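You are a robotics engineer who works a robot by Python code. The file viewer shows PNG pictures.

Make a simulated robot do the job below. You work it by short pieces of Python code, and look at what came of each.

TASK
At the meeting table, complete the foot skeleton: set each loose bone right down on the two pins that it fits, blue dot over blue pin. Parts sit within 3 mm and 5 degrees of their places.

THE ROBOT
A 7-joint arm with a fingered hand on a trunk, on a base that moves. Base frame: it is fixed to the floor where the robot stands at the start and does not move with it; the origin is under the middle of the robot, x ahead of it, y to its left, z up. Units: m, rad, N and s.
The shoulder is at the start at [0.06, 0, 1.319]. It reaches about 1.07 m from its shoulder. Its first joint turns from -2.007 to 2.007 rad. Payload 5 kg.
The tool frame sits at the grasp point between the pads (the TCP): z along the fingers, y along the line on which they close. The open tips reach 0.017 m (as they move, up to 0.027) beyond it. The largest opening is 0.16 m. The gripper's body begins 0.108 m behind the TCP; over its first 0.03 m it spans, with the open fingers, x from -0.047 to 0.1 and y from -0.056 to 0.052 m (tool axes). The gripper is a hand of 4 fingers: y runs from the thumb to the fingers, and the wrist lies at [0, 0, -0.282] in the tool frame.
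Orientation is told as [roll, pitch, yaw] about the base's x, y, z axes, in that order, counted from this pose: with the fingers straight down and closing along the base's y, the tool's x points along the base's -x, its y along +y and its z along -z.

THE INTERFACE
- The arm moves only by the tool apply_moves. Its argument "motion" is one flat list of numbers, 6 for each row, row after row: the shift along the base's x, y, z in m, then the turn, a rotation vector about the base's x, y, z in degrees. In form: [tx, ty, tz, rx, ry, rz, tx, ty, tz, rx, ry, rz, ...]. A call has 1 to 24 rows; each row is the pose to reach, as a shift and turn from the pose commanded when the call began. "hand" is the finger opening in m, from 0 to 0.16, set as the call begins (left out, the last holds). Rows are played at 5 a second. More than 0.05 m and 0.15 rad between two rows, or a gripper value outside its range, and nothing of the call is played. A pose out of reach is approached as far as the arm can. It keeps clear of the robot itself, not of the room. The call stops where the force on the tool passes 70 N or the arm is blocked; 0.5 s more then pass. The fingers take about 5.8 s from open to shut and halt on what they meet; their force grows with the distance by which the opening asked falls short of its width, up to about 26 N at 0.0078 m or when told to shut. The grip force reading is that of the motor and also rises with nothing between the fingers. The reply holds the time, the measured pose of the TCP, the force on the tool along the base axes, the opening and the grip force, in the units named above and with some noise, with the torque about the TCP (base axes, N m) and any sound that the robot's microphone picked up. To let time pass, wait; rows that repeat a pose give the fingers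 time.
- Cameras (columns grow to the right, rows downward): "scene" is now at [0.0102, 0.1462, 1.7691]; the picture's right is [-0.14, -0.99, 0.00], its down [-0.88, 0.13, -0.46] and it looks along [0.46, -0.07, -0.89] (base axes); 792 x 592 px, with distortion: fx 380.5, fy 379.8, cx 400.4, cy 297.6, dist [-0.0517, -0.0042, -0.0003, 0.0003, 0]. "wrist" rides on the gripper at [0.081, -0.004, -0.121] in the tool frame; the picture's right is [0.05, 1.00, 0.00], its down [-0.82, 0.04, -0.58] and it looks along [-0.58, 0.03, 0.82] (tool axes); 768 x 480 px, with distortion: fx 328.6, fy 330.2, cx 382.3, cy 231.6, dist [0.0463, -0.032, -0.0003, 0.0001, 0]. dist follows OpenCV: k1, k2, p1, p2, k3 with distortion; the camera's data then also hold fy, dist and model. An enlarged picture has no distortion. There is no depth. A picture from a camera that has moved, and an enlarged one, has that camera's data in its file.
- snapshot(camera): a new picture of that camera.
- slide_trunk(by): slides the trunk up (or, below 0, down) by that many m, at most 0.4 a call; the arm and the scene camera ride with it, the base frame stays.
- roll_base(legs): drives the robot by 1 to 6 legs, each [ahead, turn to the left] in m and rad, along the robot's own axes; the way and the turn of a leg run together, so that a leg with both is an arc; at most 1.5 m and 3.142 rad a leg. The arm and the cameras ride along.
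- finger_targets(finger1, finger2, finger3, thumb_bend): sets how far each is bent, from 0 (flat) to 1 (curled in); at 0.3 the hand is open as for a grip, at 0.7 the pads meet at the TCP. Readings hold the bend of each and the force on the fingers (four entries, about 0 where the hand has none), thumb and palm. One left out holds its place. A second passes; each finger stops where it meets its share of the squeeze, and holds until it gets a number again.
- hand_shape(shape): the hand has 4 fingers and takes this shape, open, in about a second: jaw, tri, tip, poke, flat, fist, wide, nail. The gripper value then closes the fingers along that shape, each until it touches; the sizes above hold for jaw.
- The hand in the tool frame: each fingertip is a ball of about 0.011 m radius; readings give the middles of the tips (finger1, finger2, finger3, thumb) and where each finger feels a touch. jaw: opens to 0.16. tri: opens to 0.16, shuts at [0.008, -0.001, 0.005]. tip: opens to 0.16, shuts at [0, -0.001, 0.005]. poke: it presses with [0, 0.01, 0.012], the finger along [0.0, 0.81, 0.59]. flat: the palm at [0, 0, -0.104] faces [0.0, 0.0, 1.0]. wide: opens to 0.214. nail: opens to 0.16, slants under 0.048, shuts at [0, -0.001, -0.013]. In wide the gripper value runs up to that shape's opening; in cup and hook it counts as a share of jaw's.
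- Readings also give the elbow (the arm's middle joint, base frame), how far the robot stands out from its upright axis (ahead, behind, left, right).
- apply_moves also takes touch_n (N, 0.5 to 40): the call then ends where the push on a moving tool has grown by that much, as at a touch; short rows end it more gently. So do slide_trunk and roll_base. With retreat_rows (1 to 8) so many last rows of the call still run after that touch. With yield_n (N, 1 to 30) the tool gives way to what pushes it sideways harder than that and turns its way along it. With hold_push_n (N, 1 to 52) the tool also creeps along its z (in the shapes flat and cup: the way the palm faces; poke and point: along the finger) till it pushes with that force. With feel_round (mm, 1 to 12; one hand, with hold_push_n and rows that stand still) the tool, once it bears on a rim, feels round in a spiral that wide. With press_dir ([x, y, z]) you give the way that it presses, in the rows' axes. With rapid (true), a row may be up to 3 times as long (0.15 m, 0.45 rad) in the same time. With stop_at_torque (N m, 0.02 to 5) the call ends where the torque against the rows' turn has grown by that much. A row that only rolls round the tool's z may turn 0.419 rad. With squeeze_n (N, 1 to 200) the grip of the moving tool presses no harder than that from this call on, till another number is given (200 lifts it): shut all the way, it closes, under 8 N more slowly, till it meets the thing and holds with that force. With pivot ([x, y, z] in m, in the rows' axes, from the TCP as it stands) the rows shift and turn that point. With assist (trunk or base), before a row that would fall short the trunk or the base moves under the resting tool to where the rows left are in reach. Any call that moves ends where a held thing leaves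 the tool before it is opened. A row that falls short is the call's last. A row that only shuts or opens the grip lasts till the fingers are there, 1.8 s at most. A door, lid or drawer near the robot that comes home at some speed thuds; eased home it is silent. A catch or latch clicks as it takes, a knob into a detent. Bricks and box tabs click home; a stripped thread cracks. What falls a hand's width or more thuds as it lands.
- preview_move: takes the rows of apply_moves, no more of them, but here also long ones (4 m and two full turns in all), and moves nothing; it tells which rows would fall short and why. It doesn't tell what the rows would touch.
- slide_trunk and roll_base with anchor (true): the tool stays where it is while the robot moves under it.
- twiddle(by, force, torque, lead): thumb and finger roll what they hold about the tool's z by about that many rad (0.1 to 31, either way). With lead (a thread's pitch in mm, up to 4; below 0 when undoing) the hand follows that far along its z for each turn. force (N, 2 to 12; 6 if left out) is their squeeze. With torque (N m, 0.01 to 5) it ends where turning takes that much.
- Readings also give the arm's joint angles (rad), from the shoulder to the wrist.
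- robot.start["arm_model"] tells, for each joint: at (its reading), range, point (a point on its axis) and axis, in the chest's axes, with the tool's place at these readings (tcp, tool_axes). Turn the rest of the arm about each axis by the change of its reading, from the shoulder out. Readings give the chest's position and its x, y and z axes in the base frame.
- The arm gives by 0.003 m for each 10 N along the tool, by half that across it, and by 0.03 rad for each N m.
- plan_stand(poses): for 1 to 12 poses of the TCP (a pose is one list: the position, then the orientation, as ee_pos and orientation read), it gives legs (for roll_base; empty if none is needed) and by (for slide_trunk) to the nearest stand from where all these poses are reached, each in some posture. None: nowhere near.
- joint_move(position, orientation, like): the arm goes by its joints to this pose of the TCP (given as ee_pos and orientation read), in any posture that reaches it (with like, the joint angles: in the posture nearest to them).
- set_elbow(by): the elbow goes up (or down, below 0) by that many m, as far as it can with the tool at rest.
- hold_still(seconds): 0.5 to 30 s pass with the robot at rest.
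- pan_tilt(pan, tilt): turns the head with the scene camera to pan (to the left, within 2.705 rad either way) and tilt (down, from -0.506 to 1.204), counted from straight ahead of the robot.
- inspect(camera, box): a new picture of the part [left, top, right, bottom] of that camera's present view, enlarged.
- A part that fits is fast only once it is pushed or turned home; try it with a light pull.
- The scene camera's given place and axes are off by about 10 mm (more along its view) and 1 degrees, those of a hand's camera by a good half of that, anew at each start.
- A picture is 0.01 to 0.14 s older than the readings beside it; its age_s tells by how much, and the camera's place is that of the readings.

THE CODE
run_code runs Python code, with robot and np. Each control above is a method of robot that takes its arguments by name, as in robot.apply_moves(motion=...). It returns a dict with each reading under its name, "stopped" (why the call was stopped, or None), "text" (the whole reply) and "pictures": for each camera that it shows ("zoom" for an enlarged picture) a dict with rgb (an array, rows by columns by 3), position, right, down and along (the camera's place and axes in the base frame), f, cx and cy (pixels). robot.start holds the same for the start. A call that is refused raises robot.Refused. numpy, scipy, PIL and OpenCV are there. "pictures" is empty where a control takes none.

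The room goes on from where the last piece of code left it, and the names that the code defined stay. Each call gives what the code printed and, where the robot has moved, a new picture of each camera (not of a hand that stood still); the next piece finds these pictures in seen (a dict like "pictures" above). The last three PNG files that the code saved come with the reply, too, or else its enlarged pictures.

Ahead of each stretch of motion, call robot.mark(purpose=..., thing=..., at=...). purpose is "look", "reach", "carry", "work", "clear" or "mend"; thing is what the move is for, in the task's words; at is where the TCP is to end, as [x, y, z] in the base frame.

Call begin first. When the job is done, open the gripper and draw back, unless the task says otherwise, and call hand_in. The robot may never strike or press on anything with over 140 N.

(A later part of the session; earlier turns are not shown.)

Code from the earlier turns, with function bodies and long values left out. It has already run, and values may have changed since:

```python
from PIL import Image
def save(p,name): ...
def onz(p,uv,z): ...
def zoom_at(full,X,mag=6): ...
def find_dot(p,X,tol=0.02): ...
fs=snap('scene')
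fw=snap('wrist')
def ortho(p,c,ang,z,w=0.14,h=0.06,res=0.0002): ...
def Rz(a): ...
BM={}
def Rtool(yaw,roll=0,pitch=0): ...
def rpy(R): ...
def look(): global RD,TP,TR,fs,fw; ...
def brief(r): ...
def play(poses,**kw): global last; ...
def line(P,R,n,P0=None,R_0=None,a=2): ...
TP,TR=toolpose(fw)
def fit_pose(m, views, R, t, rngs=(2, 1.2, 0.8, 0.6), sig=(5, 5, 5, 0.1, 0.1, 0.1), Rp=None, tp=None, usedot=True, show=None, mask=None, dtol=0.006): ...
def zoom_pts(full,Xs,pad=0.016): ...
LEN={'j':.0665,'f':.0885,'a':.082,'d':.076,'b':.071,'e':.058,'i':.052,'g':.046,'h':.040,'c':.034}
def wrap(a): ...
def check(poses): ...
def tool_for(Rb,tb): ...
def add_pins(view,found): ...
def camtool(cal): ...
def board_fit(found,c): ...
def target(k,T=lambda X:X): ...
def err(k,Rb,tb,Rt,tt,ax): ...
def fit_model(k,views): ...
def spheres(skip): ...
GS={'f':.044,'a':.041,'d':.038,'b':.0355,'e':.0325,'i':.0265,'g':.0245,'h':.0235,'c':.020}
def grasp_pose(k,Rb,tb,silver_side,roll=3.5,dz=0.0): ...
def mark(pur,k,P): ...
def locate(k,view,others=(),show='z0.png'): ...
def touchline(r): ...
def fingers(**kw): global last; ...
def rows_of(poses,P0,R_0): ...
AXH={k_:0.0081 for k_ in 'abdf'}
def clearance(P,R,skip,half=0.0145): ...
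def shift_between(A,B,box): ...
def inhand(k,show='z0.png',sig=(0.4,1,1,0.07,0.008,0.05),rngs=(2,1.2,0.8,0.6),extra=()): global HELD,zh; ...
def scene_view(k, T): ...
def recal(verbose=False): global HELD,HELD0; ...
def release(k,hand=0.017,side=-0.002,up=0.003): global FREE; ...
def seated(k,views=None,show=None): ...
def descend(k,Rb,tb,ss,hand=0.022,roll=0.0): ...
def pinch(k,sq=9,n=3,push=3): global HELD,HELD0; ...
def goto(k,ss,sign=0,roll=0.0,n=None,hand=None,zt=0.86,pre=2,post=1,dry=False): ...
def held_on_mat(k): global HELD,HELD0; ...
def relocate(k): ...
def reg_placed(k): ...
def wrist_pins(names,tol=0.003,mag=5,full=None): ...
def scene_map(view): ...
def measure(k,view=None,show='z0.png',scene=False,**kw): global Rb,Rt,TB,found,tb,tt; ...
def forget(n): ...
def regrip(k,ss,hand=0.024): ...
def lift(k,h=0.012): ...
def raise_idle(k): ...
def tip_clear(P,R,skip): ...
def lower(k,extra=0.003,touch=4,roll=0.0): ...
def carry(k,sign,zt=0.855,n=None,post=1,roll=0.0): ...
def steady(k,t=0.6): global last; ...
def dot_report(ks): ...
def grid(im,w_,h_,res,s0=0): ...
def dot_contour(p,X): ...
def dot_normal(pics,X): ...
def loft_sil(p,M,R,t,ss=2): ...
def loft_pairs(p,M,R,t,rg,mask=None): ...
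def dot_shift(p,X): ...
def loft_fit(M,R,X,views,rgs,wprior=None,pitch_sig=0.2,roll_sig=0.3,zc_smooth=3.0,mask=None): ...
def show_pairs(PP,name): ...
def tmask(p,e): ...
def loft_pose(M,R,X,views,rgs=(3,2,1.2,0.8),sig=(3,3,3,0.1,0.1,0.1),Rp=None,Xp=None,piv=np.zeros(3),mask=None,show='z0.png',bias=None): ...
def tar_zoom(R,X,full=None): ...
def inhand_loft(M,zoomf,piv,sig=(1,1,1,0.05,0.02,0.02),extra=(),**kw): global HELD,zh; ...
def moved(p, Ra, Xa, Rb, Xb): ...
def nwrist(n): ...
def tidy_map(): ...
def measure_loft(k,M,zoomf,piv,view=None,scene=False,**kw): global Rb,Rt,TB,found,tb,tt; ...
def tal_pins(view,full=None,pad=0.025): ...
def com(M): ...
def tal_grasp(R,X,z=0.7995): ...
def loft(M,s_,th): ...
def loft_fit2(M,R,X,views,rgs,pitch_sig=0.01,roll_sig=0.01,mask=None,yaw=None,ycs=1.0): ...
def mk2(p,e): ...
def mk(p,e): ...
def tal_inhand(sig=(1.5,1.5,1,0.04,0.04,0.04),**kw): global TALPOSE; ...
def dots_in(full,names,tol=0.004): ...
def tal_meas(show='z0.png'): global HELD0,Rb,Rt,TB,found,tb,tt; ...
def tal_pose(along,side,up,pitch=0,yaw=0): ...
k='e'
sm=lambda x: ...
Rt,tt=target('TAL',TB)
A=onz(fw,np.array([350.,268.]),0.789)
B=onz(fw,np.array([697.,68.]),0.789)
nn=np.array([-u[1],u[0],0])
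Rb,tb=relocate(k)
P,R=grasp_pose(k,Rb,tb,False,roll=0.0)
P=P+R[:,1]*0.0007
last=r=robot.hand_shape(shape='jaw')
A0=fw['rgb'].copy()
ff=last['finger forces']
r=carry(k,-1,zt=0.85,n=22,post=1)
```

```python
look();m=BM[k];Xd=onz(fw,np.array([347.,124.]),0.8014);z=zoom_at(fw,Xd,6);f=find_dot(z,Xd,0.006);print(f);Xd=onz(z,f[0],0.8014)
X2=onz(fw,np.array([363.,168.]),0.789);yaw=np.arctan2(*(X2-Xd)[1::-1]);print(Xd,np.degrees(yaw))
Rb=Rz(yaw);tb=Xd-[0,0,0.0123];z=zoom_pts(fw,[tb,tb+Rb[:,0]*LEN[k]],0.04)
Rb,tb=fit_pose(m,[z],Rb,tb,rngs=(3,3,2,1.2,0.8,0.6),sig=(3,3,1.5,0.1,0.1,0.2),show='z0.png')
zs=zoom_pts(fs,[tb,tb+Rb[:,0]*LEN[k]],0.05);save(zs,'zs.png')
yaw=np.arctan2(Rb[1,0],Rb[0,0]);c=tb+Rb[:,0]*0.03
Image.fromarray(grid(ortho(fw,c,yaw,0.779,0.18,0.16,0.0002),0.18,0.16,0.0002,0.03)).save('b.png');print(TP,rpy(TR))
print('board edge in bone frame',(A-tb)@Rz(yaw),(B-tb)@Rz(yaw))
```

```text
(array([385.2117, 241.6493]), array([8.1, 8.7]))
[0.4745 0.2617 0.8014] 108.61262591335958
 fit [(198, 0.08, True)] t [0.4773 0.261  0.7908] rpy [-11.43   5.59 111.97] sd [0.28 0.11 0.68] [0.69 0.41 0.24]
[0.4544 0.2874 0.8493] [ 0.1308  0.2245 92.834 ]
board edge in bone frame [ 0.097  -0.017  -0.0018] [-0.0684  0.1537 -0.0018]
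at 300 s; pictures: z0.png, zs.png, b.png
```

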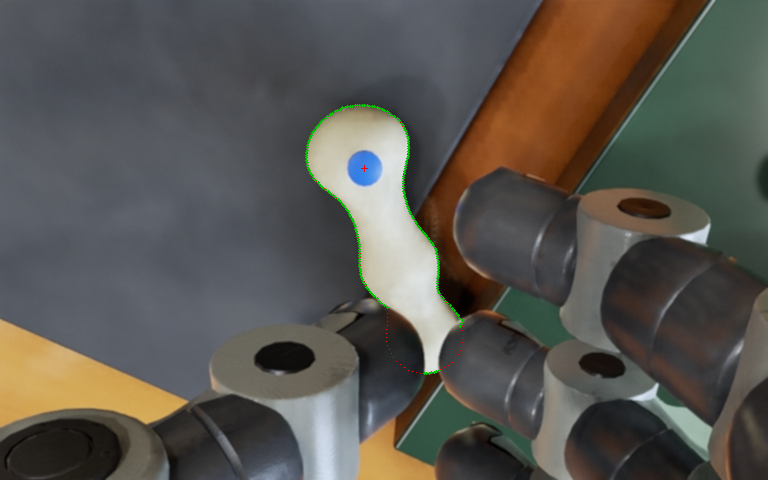

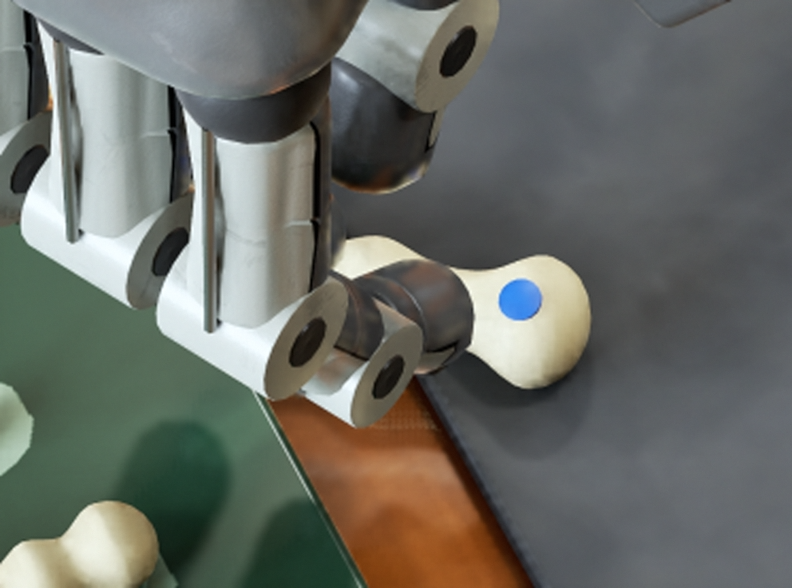

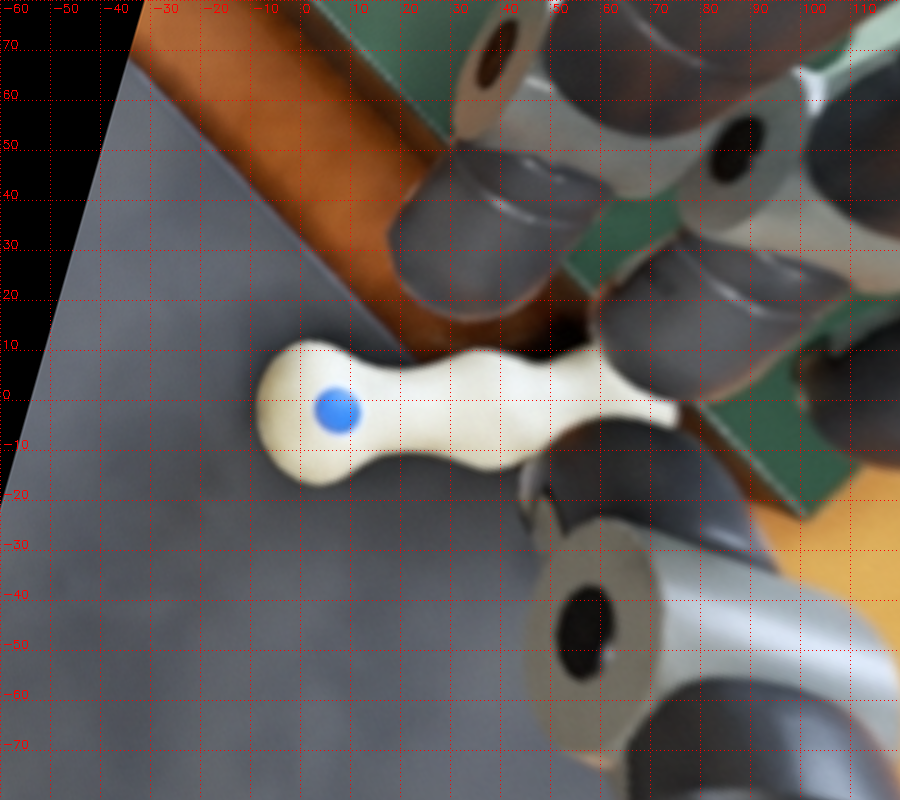

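```python
GS[k]=0.029;RbE,tbE=Rb.copy(),tb.copy();yawE=np.degrees(np.arctan2(Rb[1,0],Rb[0,0]))
R=Rtool(yawE,-10,6);G=tbE+RbE[:,0]*GS[k];P=G-R@[0,-0.0007,0.007];print(P)
mark('mend',k,P)
last=r=robot.finger_targets(finger1=0.49,finger2=0.64,finger3=1.0,thumb_bend=0.635);brief(r);touchline(r);print(r['fingertips']);look()
poses=line(P+[0,0,0.028],R,6)
if 'every row is in reach' in check(poses):
    r=play(poses);touchline(r);print(r['fingertips'])
z=zoom_pts(fw,[tb,tb+Rb[:,0]*LEN[k]],0.03)
Rb,tb=fit_pose(m,[z],Rb,tb,rngs=(3,3,2,1.2,0.8,0.6),sig=(3,3,1.5,0.1,0.1,0.2),show='z0.png')
yaw=np.arctan2(Rb[1,0],Rb[0,0]);c=tb+Rb[:,0]*0.03
Image.fromarray(grid(ortho(fw,c,yaw,0.779,0.18,0.16,0.0002),0.18,0.16,0.0002,0.03)).save('b.png');print(TP,rpy(TR))
zs=zoom_pts(fs,[tb,TP],0.07);save(zs,'zs.png')
```

```text
[0.4644 0.2877 0.7948]
t 301.5 stop None pos [0.4532, 0.2862, 0.8494] F [-0.2, -0.4, 0.1] T [-0.02, 0.04, 0.0] w 0.032 gf 0.0 ff [0.0, 0.0, 0.0, 0.0, 0.1, 0.0] tips [[0.0003, 0.015, 0.0063], [-0.0004, -0.0205, 0.0033]]
[] [0.67, 0.68, 0.75, 0.65] idle z 0.0055 0.0024
[[0.03, 0.0157, 0.0055], [0.0003, 0.015, 0.0063], [-0.0299, -0.0032, 0.0024], [-0.0004, -0.0205, 0.0033]]
rows 6 max step 0.007 0.106
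every row is in reach
fingertips at the last pose, as now bent (base frame): [[0.461, 0.253, 0.818], [0.451, 0.281, 0.814], [0.455, 0.315, 0.819], [0.482, 0.294, 0.824]]
t 303.2 stop None pos [0.4618, 0.2873, 0.8241] F [0.7, -0.5, 0.0] T [0.0, 0.01, 0.01] w 0.0458 gf 0.1 ff [0.0, 0.0, 0.0, 0.1, 0.0, 0.1] tips [[0.0001, 0.0213, 0.0072], [-0.0007, -0.0269, 0.0036]]
[] [0.62, 0.64, 0.8, 0.63] idle z 0.0078 -0.005
[[0.0299, 0.0253, 0.0078], [0.0001, 0.0213, 0.0072], [-0.0304, -0.0156, -0.005], [-0.0007, -0.0269, 0.0036]]
 fit [(248, 0.07, True)] t [0.4759 0.2605 0.7915] rpy [-11.71   5.82 112.03] sd [0.25 0.11 0.58] [0.67 0.34 0.17]
[0.4621 0.287  0.8234] [-10.007    5.9501 111.8846]
at 303 s; pictures: scene, wrist, z0.png, b.png, zs.png
```

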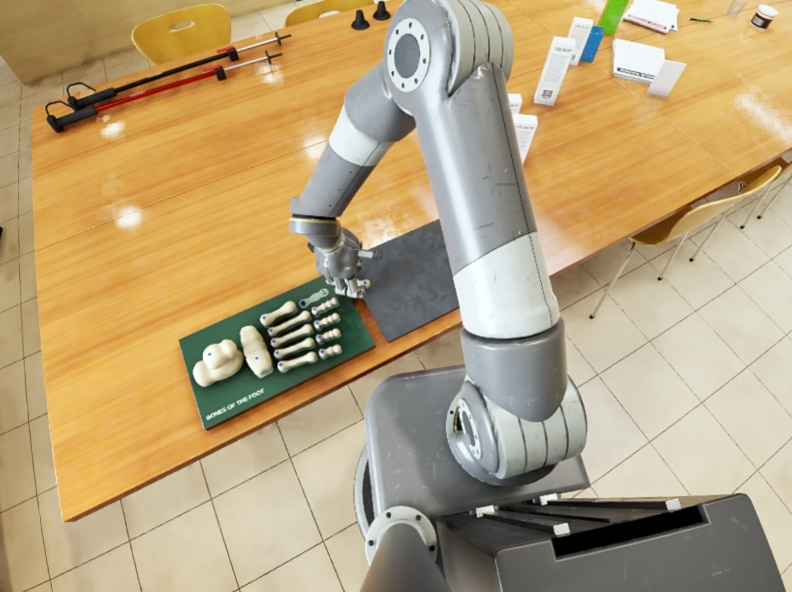

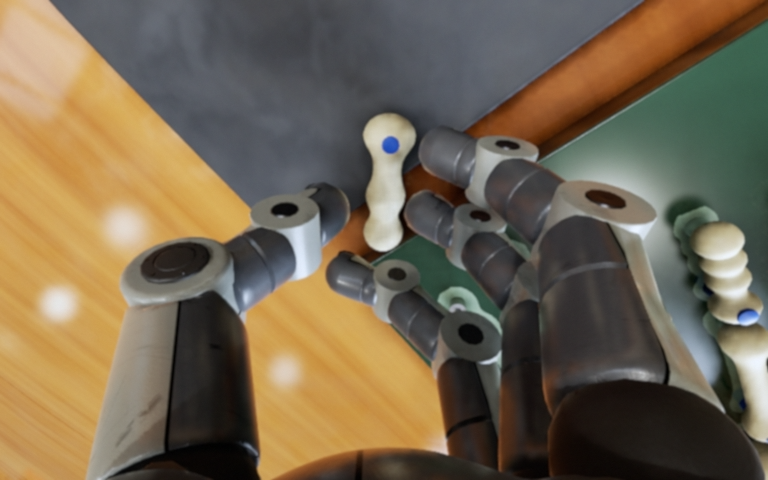

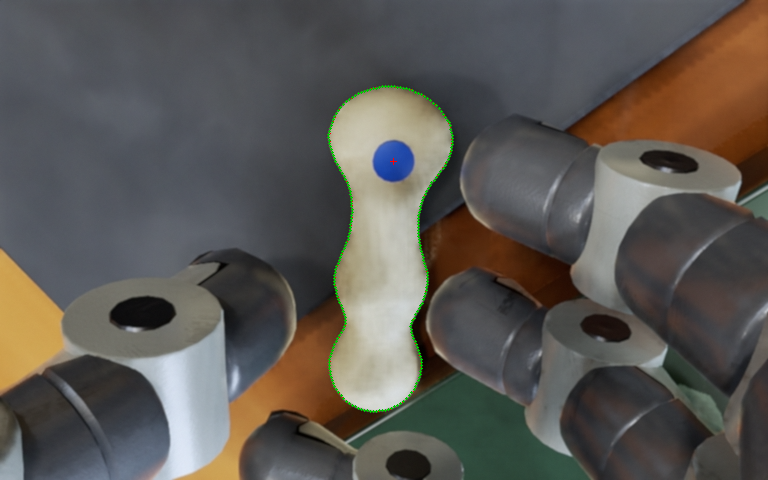

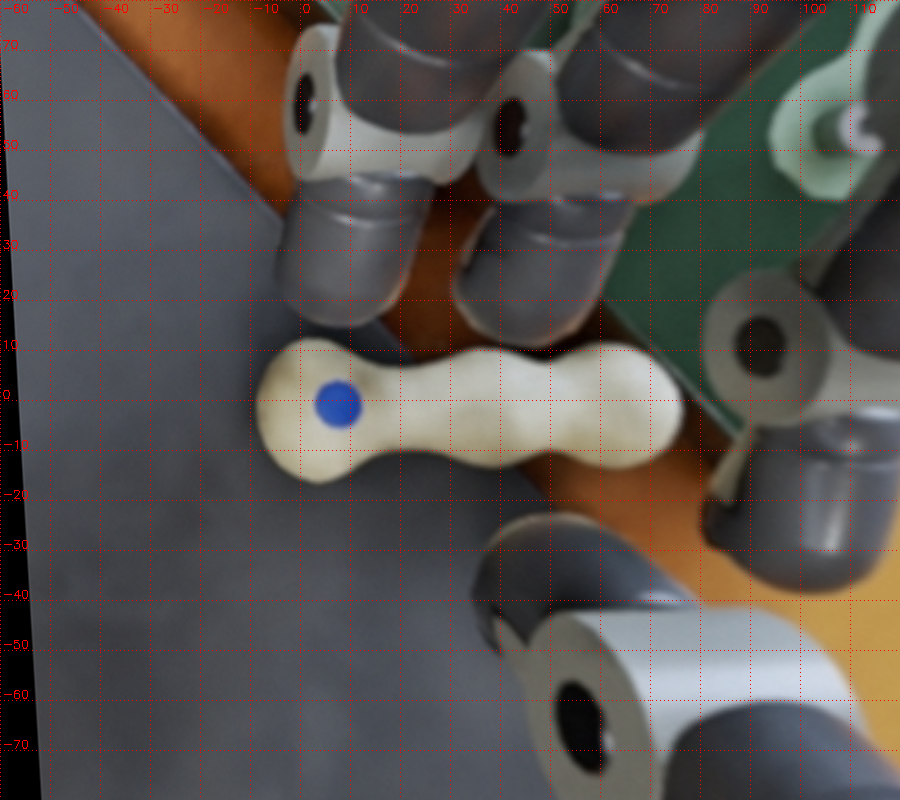

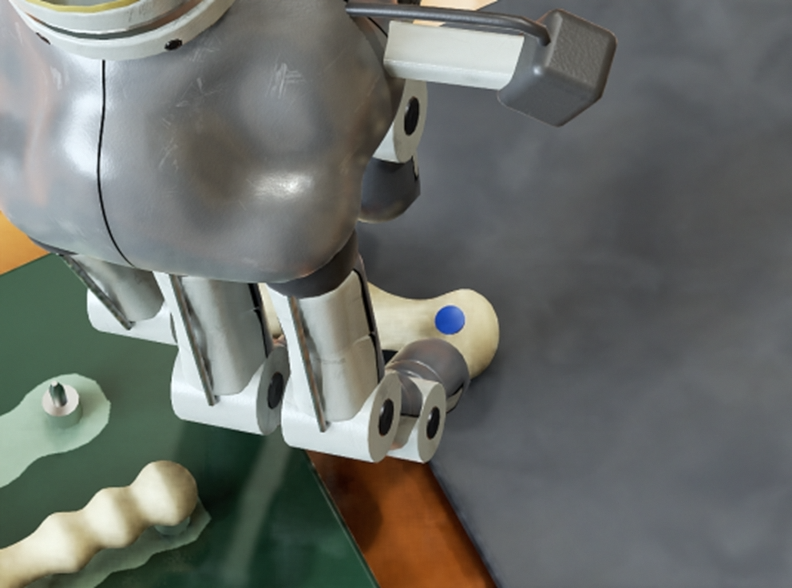

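```python
r=play([(TP,TR)]*4,squeeze_n=30);touchline(r);print(r['fingertips'])
z=zoom_pts(fw,[tb,tb+Rb[:,0]*LEN[k]],0.03)
Rb,tb=fit_pose(m,[z],Rb,tb,rngs=(3,2,1.2,0.8,0.6),sig=(3,3,1.5,0.1,0.1,0.2),show='z0.png')
Ma=np.array([onz(fw,np.array(u,float),0.7795) for u in ((640,2),(470,127))]);Ba=np.array([onz(fw,np.array(u,float),0.789) for u in ((767,19.5),(545,160),(373,262))])
print((Ma-A)@nn,(Ba-A)@nn,(tb-A)@nn,nn@Rb)
dm=((Ma-A)@nn)[1];db=((Ba-A)@nn)[1:].mean()
def sd_room(Q):
    d=(Q-A)@nn;z_=Q[...,2]
    def box(a,b): return np.where((a<0)&(b<0),np.maximum(a,b),np.hypot(np.maximum(a,0),np.maximum(b,0)))
    return np.stack([box(dm-d,z_-0.7795),box(d-db,z_-0.789),z_-0.770],-1)
def parts(y2,yt,y1=0.053):
    o={}
    for n_,x,y,kn in (('f2',0,y2,(0.018,-0.0203)),('f1',0.03,y1,(0.013,-0.0235))):
        c=np.array([x,y,0.006]);o[n_]=(np.linspace(c,c+[0,*kn],8),0.0105);o[n_+'kn']=(np.array([c+[dx,kn[0]+0.011*np.sin(a),kn[1]+0.011*np.cos(a)] for dx in (-.012,0,.012) for a in np.linspace(-0.5,1.2,8)]),0)
        o[n_+'nail']=(np.array([c+[dx,-0.0027,0.012] for dx in (-.006,.006)]),0)
    c=np.array([0,yt,0.004]);o['thnail']=(np.array([c+[dx,-0.003,0.0154] for dx in (-.0067,.0067)]),0);return o
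for gs in (0.027,0.029,0.031):
  for roll,pitch in ((-8,4),(-10,4),(-10,6),(-13,6)):
    R=Rtool(112,roll,pitch);G=tb+Rb[:,0]*gs;res_=[]
    for gz in np.arange(0.012,0.002,-0.00025):
        P=G-R@[0,-0.0015,gz];w={}
        for tag,(y2,yt) in (('o',(0.0213,-0.0269)),('c',(0.016,-0.019))):
            for n_,(Q,rr) in parts(y2,yt).items(): s_=sd_room(P+Q@R.T).min(0)-rr;w[tag+n_]=(round(float(s_.min())*1000,1),'mbt'[s_.argmin()])
        if min(v[0] for v in w.values())<0: break
    print(gs,roll,pitch,'gz',round(gz*1000,2),np.round(P,4),{a:b for a,b in w.items() if b[0]<2.5})
```

```text
t 304.5 stop None pos [0.4619, 0.2874, 0.8242] F [0.9, 0.4, -0.2] T [0.02, -0.01, 0.0] w 0.0699 gf 0.1 ff [0.0, 0.1, 0.1, 0.0, 0.1, 0.0] tips [[0.0001, 0.0213, 0.0072], [-0.0007, -0.0269, 0.0036]]
[] [0.49, 0.64, 0.87, 0.63] idle z 0.0058 -0.0204
[[0.0293, 0.0513, 0.0058], [0.0001, 0.0213, 0.0072], [-0.03, -0.0226, -0.0204], [-0.0007, -0.0269, 0.0036]]
 fit [(248, 0.05, True)] t [0.476  0.2603 0.7918] rpy [-11.71   5.93 112.  ] sd [0.24 0.11 0.57] [0.66 0.33 0.17]
[0.034 0.034] [0.002  0.0012 0.0033] 0.05691788830430656 [-0.7146 -0.6661 -0.2138]
0.027 -8 4 gz 7.25 [0.4634 0.2847 0.7959] {'othnail': (0.9, 'm'), 'cf2': (1.4, 'm'), 'cf2nail': (0.6, 'm'), 'cthnail': (-0.2, 'm')}
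0.027 -10 4 gz 6.5 [0.4633 0.2847 0.7951] {'of2': (1.7, 'b'), 'of2kn': (1.5, 'b'), 'of1': (1.6, 'm'), 'of1kn': (2.1, 'b'), 'of1nail': (0.4, 't'), 'othnail': (1.2, 'm'), 'cf2': (0.3, 'm'), 'cf2nail': (0.1, 'm'), 'cf1': (1.6, 'm'), 'cf1kn': (2.1, 'b'), 'cf1nail': (0.4, 't'), 'cthnail': (-0.1, 'm')}
0.027 -10 6 gz 7.25 [0.4631 0.2849 0.7958] {'of2': (2.0, 'b'), 'of2kn': (1.8, 'b'), 'of1': (2.1, 'm'), 'of1nail': (2.0, 't'), 'othnail': (1.8, 'm'), 'cf2': (0.9, 'm'), 'cf2nail': (-0.1, 'm'), 'cf1': (2.1, 'm'), 'cf1nail': (2.0, 't'), 'cthnail': (0.4, 'm')}
0.027 -13 6 gz 9.5 [0.4622 0.2847 0.7978] {'of2': (1.7, 'b'), 'of2kn': (1.7, 'b'), 'of1': (1.9, 'm'), 'of1kn': (2.0, 'b'), 'of1nail': (1.6, 't'), 'cf2': (2.0, 'm'), 'cf2nail': (-0.1, 'm'), 'cf1': (1.9, 'm'), 'cf1kn': (2.0, 'b'), 'cf1nail': (1.6, 't')}
0.029 -8 4 gz 7.5 [0.4626 0.2866 0.796 ] {'of2': (2.0, 'b'), 'othnail': (1.0, 'm'), 'cf2nail': (2.1, 'm'), 'cthnail': (-0.1, 'm')}
0.029 -10 4 gz 6.75 [0.4625 0.2865 0.7951] {'of2': (0.7, 'b'), 'of2kn': (1.6, 'b'), 'of1': (1.6, 't'), 'of1kn': (2.2, 'b'), 'of1nail': (0.4, 't'), 'othnail': (1.3, 'm'), 'cf2': (1.5, 'm'), 'cf2nail': (1.6, 'm'), 'cf1': (1.6, 't'), 'cf1kn': (2.2, 'b'), 'cf1nail': (0.4, 't'), 'cthnail': (-0.1, 'm')}
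0.029 -10 6 gz 6.75 [0.4624 0.2867 0.7951] {'of2': (0.6, 'b'), 'of2kn': (1.2, 'b'), 'of1': (2.1, 'b'), 'of1nail': (1.3, 't'), 'othnail': (1.1, 'm'), 'cf2': (1.5, 'm'), 'cf2kn': (2.1, 'b'), 'cf2nail': (1.3, 'm'), 'cf1': (2.1, 'b'), 'cf1nail': (1.3, 't'), 'cthnail': (-0.3, 'm')}
0.029 -13 6 gz 8.25 [0.4618 0.2866 0.7964] {'of2': (-0.2, 'b'), 'of2kn': (0.3, 'b'), 'of1': (0.8, 'b'), 'of1kn': (0.6, 'b'), 'of1nail': (0.2, 't'), 'cf2': (1.9, 'm'), 'cf2kn': (1.5, 'b'), 'cf2nail': (1.1, 'm'), 'cf1': (0.8, 'b'), 'cf1kn': (0.6, 'b'), 'cf1nail': (0.2, 't'), 'cthnail': (2.3, 'm')}
0.031 -8 4 gz 7.75 [0.4618 0.2884 0.796 ] {'of2': (0.9, 'b'), 'of1': (1.9, 'b'), 'othnail': (1.0, 'm'), 'cf1': (1.9, 'b'), 'cthnail': (-0.1, 'm')}
0.031 -10 4 gz 7.5 [0.4616 0.2883 0.7957] {'of2': (-0.1, 'b'), 'of2kn': (2.1, 'b'), 'of1': (0.6, 'b'), 'of1nail': (0.9, 't'), 'othnail': (1.8, 'm'), 'cf1': (0.6, 'b'), 'cf1nail': (0.9, 't'), 'cthnail': (0.4, 'm')}
0.031 -10 6 gz 7.75 [0.4615 0.2886 0.7959] {'of2': (-0.2, 'b'), 'of2kn': (1.9, 'b'), 'of1': (1.1, 'b'), 'of1nail': (2.1, 't'), 'othnail': (1.8, 'm'), 'cf1': (1.1, 'b'), 'cf1nail': (2.1, 't'), 'cthnail': (0.5, 'm')}
0.031 -13 6 gz 10.5 [0.4605 0.2884 0.7984] {'of2': (-0.1, 'b'), 'of2kn': (2.3, 'b'), 'of1': (0.4, 'b'), 'of1nail': (2.2, 't'), 'cf1': (0.4, 'b'), 'cf1nail': (2.2, 't')}
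at 304 s; pictures: scene, wrist, z0.png
```

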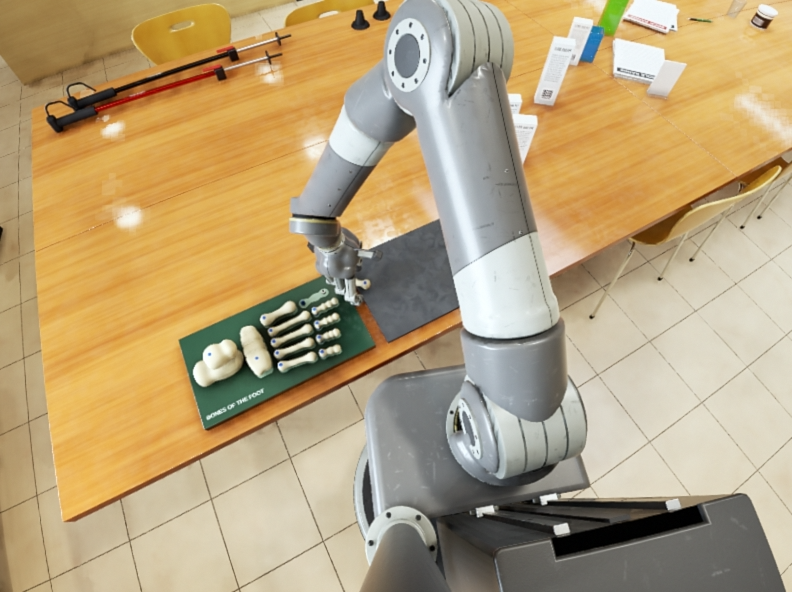

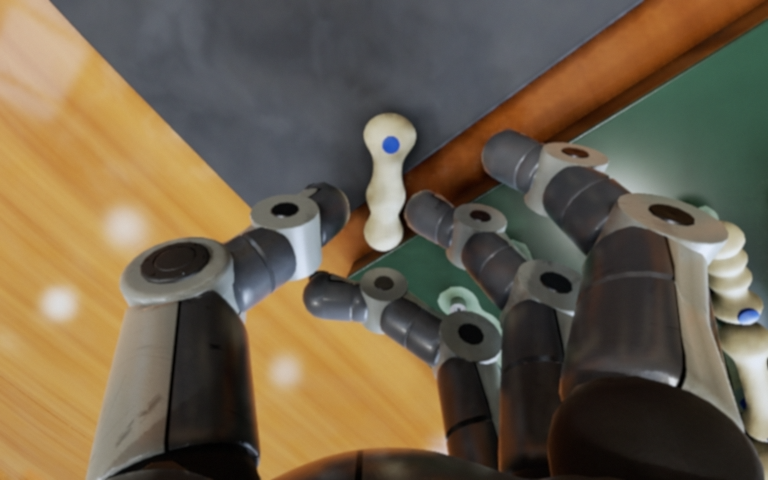

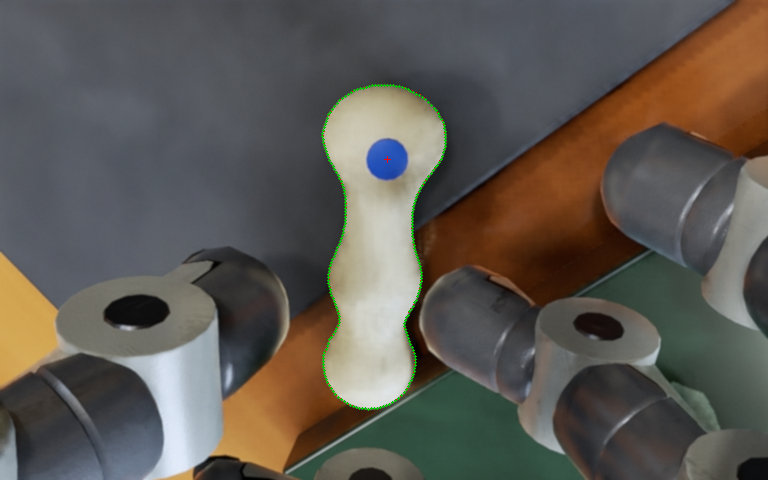

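```python
pr=m['prof'];S=np.linspace(pr[0,0],pr[-1,0],400);a=np.interp(S,pr[:,0],pr[:,1])**2;print('com',(a*S).sum()/a.sum())
GS[k]=0.0285;R=Rtool(112,-10,5)
def see_e(show='z0.png'):
    global Rb,tb
    z=zoom_pts(fw,[tb,tb+Rb[:,0]*LEN[k]],0.025)
    Rb,tb=fit_pose(m,[z],Rb,tb,rngs=(3,3,2,1.2,0.8,0.6),sig=(3,3,3,0.15,0.1,0.2),show=show);g=(tb+Rb[:,0]*GS[k]-TP)@TR;print('grip pt in tool',g,'TP',TP,rpy(TR));return g
P=tb+Rb[:,0]*GS[k]-R@[0,-0.0018,0.0068];mark('mend',k,P)
r=play(line(P+[0,0,0.008],R,5,a=0),touch_n=3);touchline(r);see_e()
if r['stopped'] is None:
    P=tb+Rb[:,0]*GS[k]-R@[0,-0.0018,0.0068]
    r=play(line(P+[0,0,0.003],R,3,a=0)+[(P+[0,0,0.003-0.001*i],R) for i in range(1,5)],touch_n=2.5,squeeze_n=5);touchline(r);print(r['fingertips']);see_e()
```

```text
com 0.028413895092025115
t 306.0 stop None pos [0.4642, 0.286, 0.8031] F [0.6, -0.2, -0.3] T [-0.01, -0.04, 0.01] w 0.0699 gf 0.1 ff [0.1, 0.0, 0.0, 0.0, 0.1, 0.0] tips [[0.0001, 0.0213, 0.0072], [-0.0007, -0.0269, 0.0036]]
[] [0.49, 0.64, 0.96, 0.63] idle z 0.0058 -0.0422
 fit [(226, 0.06, True)] t [0.4756 0.2614 0.7916] rpy [-11.79   5.85 112.05] sd [0.28 0.11 0.57] [0.68 0.33 0.18]
grip pt in tool [-0.0013 -0.0001  0.0142] TP [0.4626 0.2867 0.8028] [ -9.8386   5.3386 112.4049]
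t 307.4 stop stopped in row 4: the force on the tool changed by as much as was asked; the commanded pose now lies on the row's line, as far along as the tool got pos [0.4629, 0.2859, 0.7985] F [1.0, 0.1, -0.3] T [0.0, 0.04, -0.02] w 0.0699 gf 0.5 ff [0.0, 1.5, 0.0, 0.0, 0.1, 0.0] tips [[-0.0001, 0.0224, 0.006], [-0.0007, -0.0269, 0.0036]]
['touch: [-, [-0.0064, 0.0394, 0.0009], -, -]'] [0.49, 0.64, 0.98, 0.63] idle z 0.0058 -0.0488
[[0.0293, 0.0513, 0.0058], [-0.0001, 0.0224, 0.006], [-0.03, -0.0262, -0.0488], [-0.0007, -0.0269, 0.0036]]
 fit [(221, 0.06, True)] t [0.4764 0.2595 0.7916] rpy [-11.69   5.8  111.96] sd [0.27 0.11 0.55] [0.68 0.32 0.18]
grip pt in tool [-0.0007 -0.      0.0105] TP [0.464  0.2852 0.7991] [ -9.9631   4.8587 111.7607]
at 307 s; pictures: scene, wrist, z0.png
```

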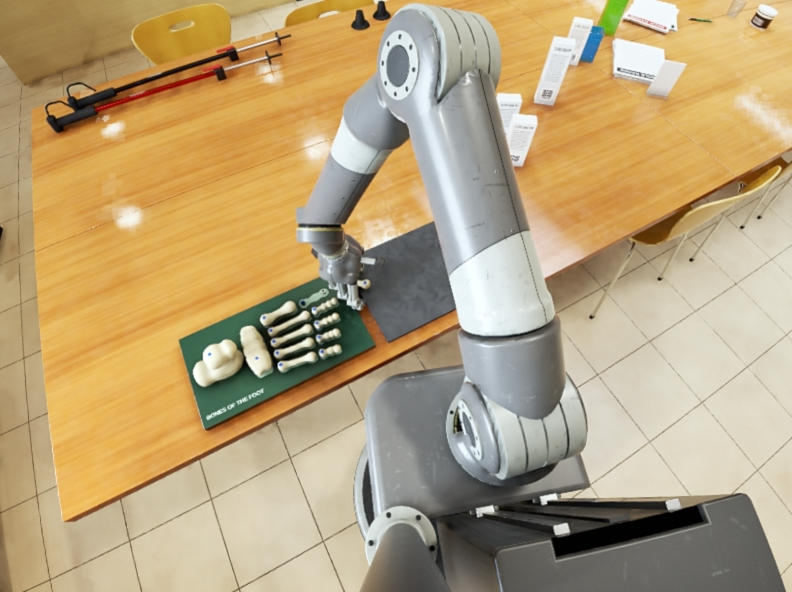

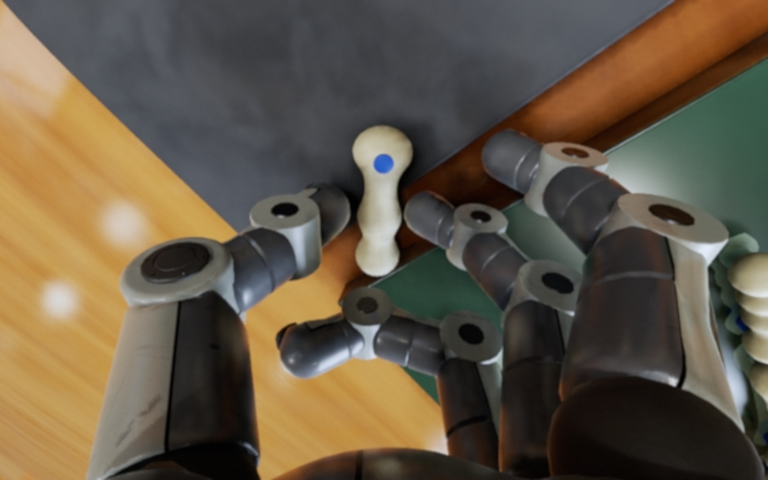

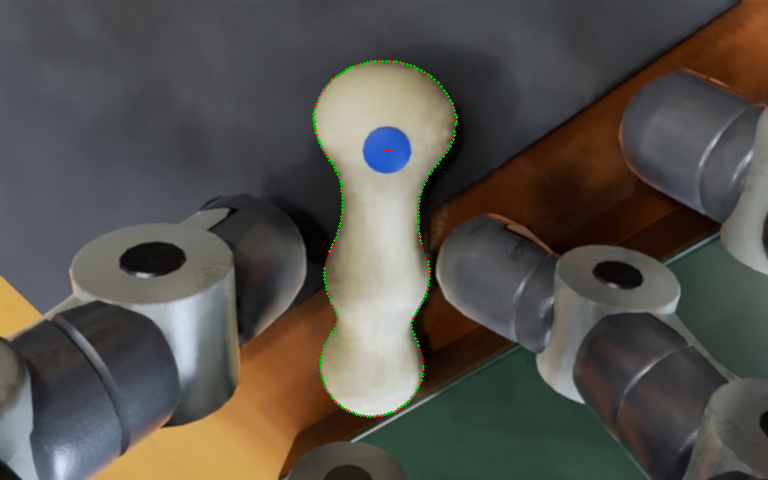

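```python
Q=TP+TR@[-0.0064,0.0394,0.0009];print(Q,(Q-A)@nn,db)
last=r=robot.finger_targets(finger2=0.661,thumb_bend=0.658);brief(r);touchline(r);look();g=see_e(None)
P=tb+Rb[:,0]*(GS[k]-0.0005)-R@[0,-0.0003,0.006];print(P-TP)
r=play(line(P,R,6,a=0),touch_n=2.5);touchline(r);print(r['fingertips']);g=see_e()
```

```text
[0.426  0.2762 0.7909] 0.004783208048771104 0.0022437208406693096
t 308.7 stop None pos [0.463, 0.2856, 0.798] F [0.4, 0.2, 0.1] T [-0.01, 0.01, 0.02] w 0.0661 gf 0.0 ff [0.0, 0.0, 0.0, 0.1, 0.0, 0.1] tips [[0.0005, 0.0192, 0.0061], [-0.0002, -0.0234, 0.0038]]
[] [0.49, 0.66, 1.0, 0.65] idle z 0.0058 -0.0521
 fit [(205, 0.06, True)] t [0.4764 0.2613 0.7909] rpy [-11.87   5.79 111.95] sd [0.27 0.11 0.53] [0.69 0.32 0.18]
grip pt in tool [-0.0003 -0.0006  0.0105] TP [0.4633 0.2872 0.7982] [-10.1126   4.8726 111.7575]
[ 0.0012 -0.0001 -0.0043]
t 310.4 stop stopped in row 6: the force on the tool changed by as much as was asked; the commanded pose now lies on the row's line, as far along as the tool got pos [0.4631, 0.2858, 0.7975] F [0.4, -0.3, 0.7] T [-0.03, 0.02, 0.0] w 0.066 gf 0.3 ff [0.0, 0.6, 0.1, 0.1, 0.0, 0.0] tips [[-0.0002, 0.0182, 0.0063], [-0.0002, -0.0234, 0.0038]]
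['touch: [-, [-0.0032, 0.0415, -0.0005], -, -]'] [0.49, 0.66, 1.0, 0.65] idle z 0.0058 -0.0521
[[0.0293, 0.0513, 0.0058], [-0.0002, 0.0182, 0.0063], [-0.0307, -0.0252, -0.0521], [-0.0002, -0.0234, 0.0038]]
 fit [(201, 0.05, True)] t [0.4773 0.2607 0.7918] rpy [-11.86   5.85 112.03] sd [0.26 0.11 0.52] [0.69 0.31 0.18]
grip pt in tool [-0.0006 -0.0003  0.0087] TP [0.465  0.2865 0.7975] [-10.0911   4.9214 111.8409]
at 310 s; pictures: scene, wrist, z0.png
```

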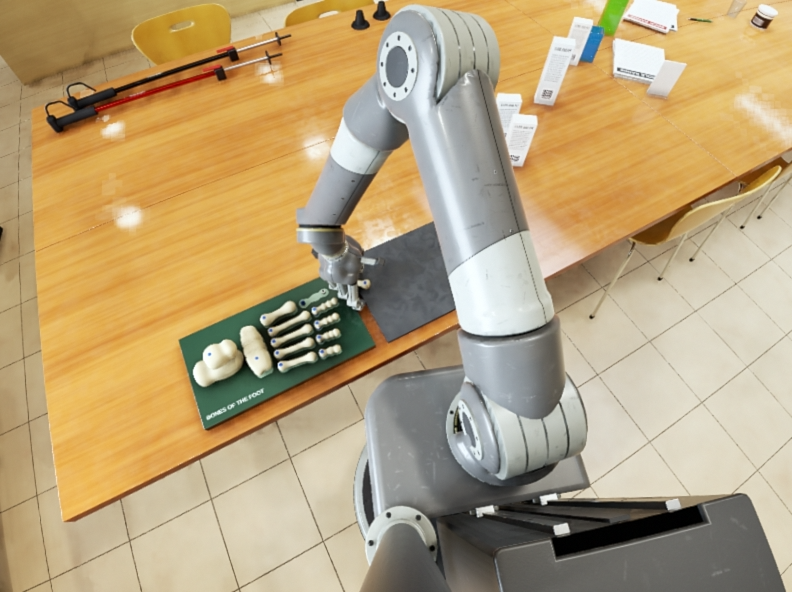

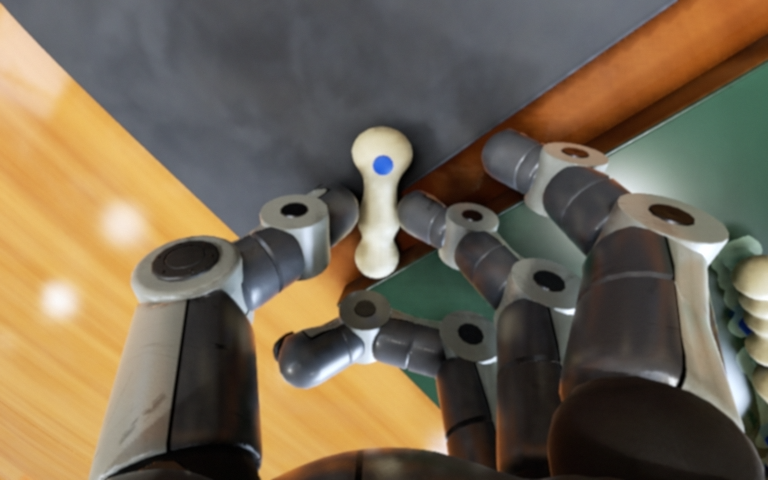

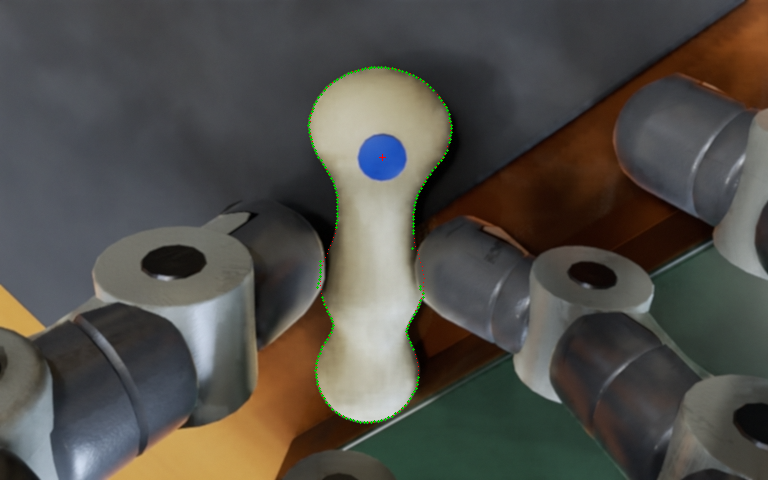

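```python
kn=np.array([-0.0032,0.0415,-0.0005]);Q=TP+TR@kn;R=Rtool(112,-8.0,4.0);P=Q-R@kn+nn*0.001
r=play(line(P,R,3,a=0)+[(P,R)]*2,hold_push_n=2.5);touchline(r);g=see_e(None)
last=r=robot.finger_targets(finger2=0.72,thumb_bend=0.72);brief(r);touchline(r);print(r['fingertips']);look();g=see_e()
```

```text
t 311.6 stop None pos [0.4643, 0.2863, 0.795] F [-0.4, 0.0, 0.8] T [-0.01, -0.02, 0.04] w 0.066 gf 1.0 ff [0.0, 1.2, 0.0, 0.0, 0.1, 0.0] tips [[-0.0002, 0.0182, 0.0063], [-0.0002, -0.0234, 0.0038]]
['touch: [-, [-0.0041, 0.0418, -0.0009], -, -]'] [0.49, 0.66, 1.0, 0.65] idle z 0.0058 -0.0521
 fit [(204, 0.06, True)] t [0.4781 0.261  0.7898] rpy [  0.72   2.75 112.36] sd [0.28 0.14 0.58] [0.7  0.33 0.19]
grip pt in tool [-0.0001 -0.0019  0.0068] TP [0.4645 0.2866 0.7949] [ -7.9962   3.8656 112.1022]
t 312.6 stop None pos [0.4647, 0.2866, 0.7954] F [1.1, 1.0, 1.4] T [0.01, 0.01, -0.02] w 0.063 gf 0.8 ff [0.0, 1.2, 0.0, 0.0, 2.4, 0.0] tips [[-0.0006, 0.0166, 0.0053], [-0.0005, -0.0199, 0.0046]]
['touch: [-, [0.0007, 0.0076, 0.007], -, [-0.0039, -0.0151, 0.0133]]'] [0.49, 0.67, 1.0, 0.67] idle z 0.0058 -0.0521
[[0.0293, 0.0513, 0.0058], [-0.0006, 0.0166, 0.0053], [-0.0307, -0.0252, -0.0521], [-0.0005, -0.0199, 0.0046]]
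 fit [(190, 0.07, True)] t [0.4771 0.261  0.7897] rpy [ -1.1    2.7  112.21] sd [0.27 0.13 0.57] [0.7  0.34 0.18]
grip pt in tool [-0.0002 -0.0006  0.0071] TP [0.4648 0.287  0.7953] [ -8.0746   3.7878 112.0579]
at 313 s; pictures: scene, wrist, z0.png
```

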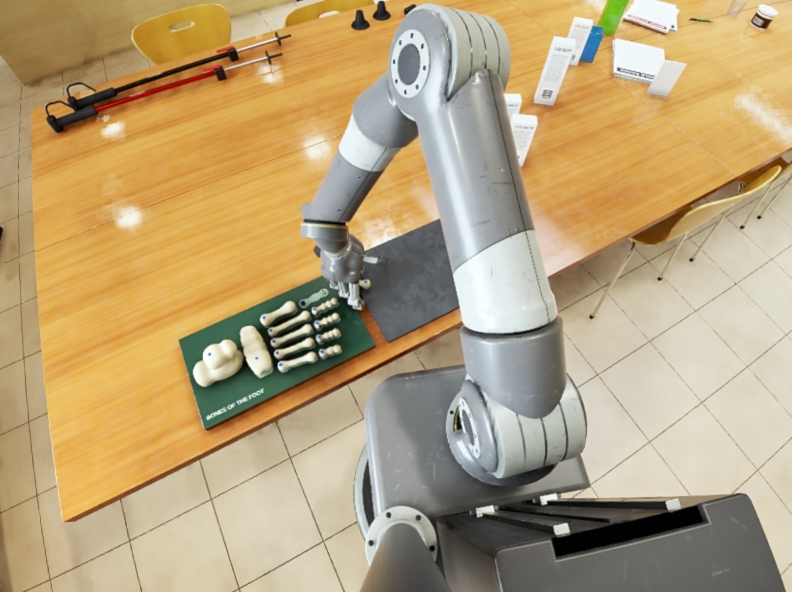

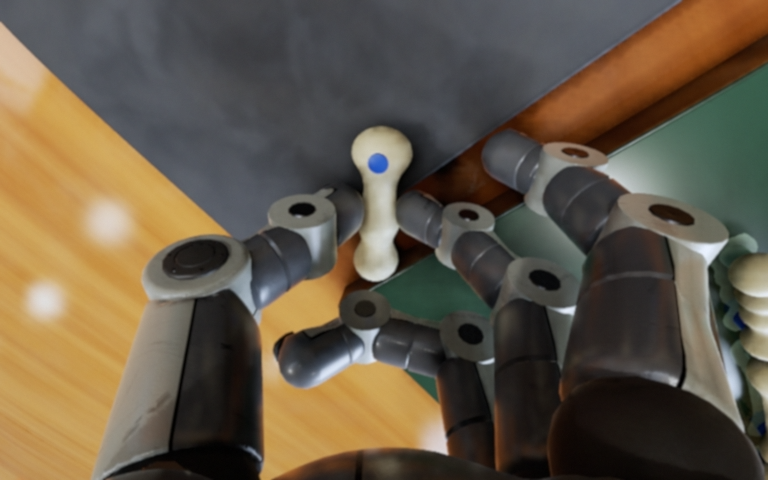

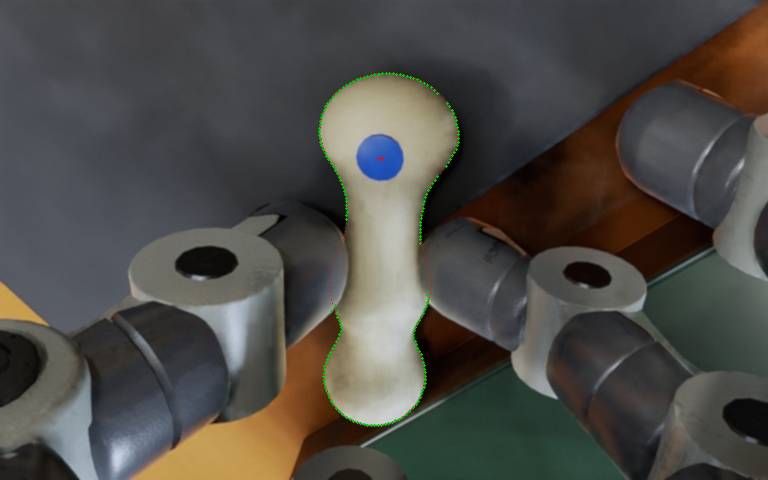

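```python
last=r=robot.hold_still(seconds=0.6);brief(r);touchline(r);look();g=see_e()
```

```text
t 313.2 stop None pos [0.4647, 0.2865, 0.7954] F [0.7, 0.8, 2.3] T [-0.01, -0.05, 0.0] w 0.063 gf 2.3 ff [0.1, 1.2, 0.1, 0.0, 3.3, 0.1] tips [[-0.0006, 0.0166, 0.0053], [-0.0005, -0.0199, 0.0046]]
['touch: [-, [0.0011, 0.0071, 0.0068], -, [-0.0033, -0.0168, 0.0137]]'] [0.49, 0.67, 1.0, 0.67] idle z 0.0058 -0.0521
 fit [(199, 0.07, True)] t [0.4772 0.261  0.7896] rpy [ -0.18   2.66 112.22] sd [0.28 0.13 0.59] [0.69 0.34 0.18]
grip pt in tool [-0.0003 -0.0008  0.0072] TP [0.4647 0.2869 0.7953] [ -8.092    3.7894 112.0616]
at 313 s; pictures: scene, wrist, z0.png
```

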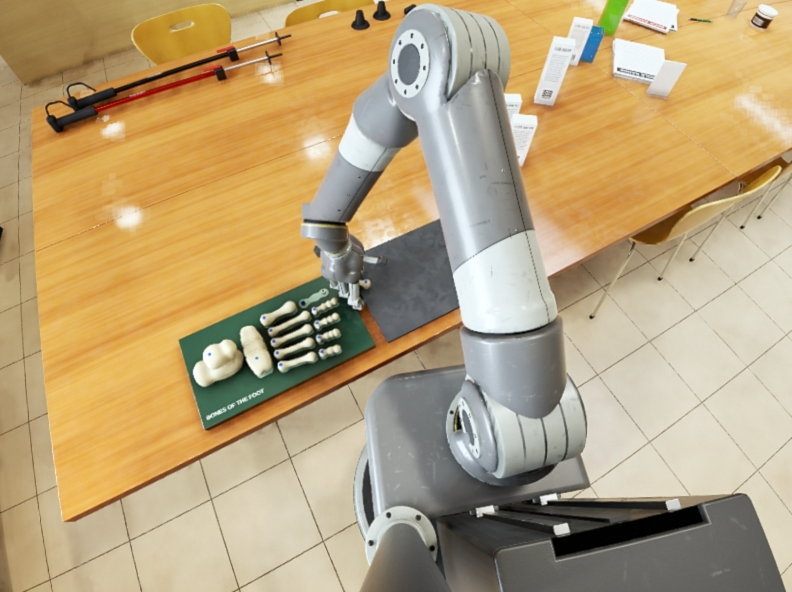

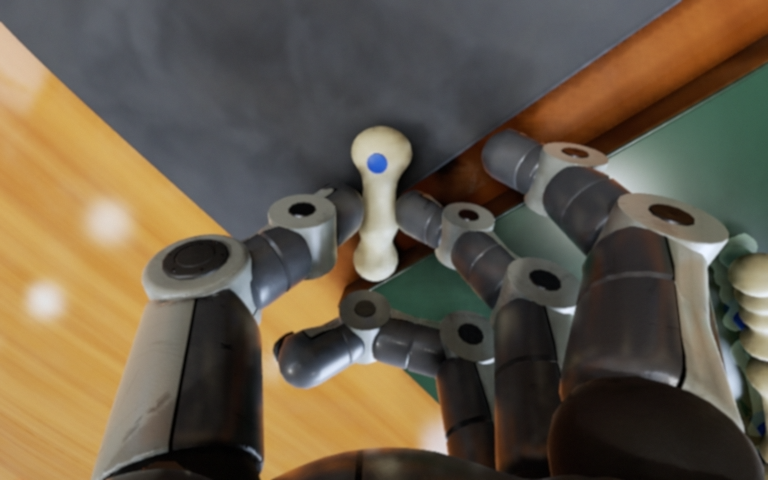

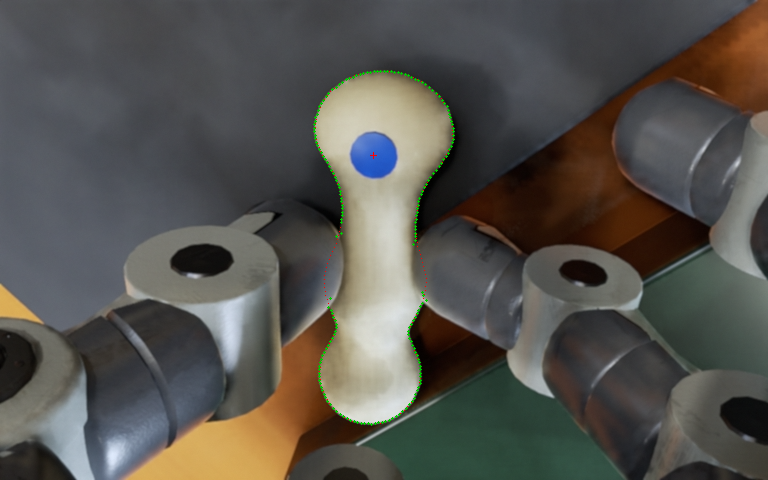

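```python
HELD0=HELD=(TR.T@Rb,(tb-TP)@TR)
R_,t_=target('T1');Pe,Re=tool_for(R_,t_+[0,0,AXH[k]]);mark('carry',k,Pe)
r=play([(TP+[0,0,u],TR) for u in (0.0005,0.001,0.0015,0.002)],squeeze_n=9);touchline(r);g=see_e()
```

```text
t 314.3 stop None pos [0.4637, 0.2859, 0.796] F [-0.2, 0.2, 0.1] T [-0.01, 0.03, -0.02] w 0.0631 gf 1.1 ff [0.0, 1.3, 0.0, 0.0, 1.3, 0.1] tips [[-0.0006, 0.0166, 0.0053], [-0.0011, -0.0201, 0.0052]]
['touch: [-, [-0.0004, 0.0081, 0.0068], -, [-0.0001, -0.0079, 0.0071]]'] [0.49, 0.67, 1.0, 0.67] idle z 0.0058 -0.0521
 fit [(193, 0.07, True)] t [0.4769 0.2606 0.7913] rpy [  0.89   2.5  112.3 ] sd [0.27 0.14 0.58] [0.7  0.34 0.19]
grip pt in tool [-0.0003 -0.0005  0.0076] TP [0.4645 0.2865 0.7976] [ -8.1223   3.8406 112.136 ]
at 314 s; pictures: scene, wrist, z0.png
```

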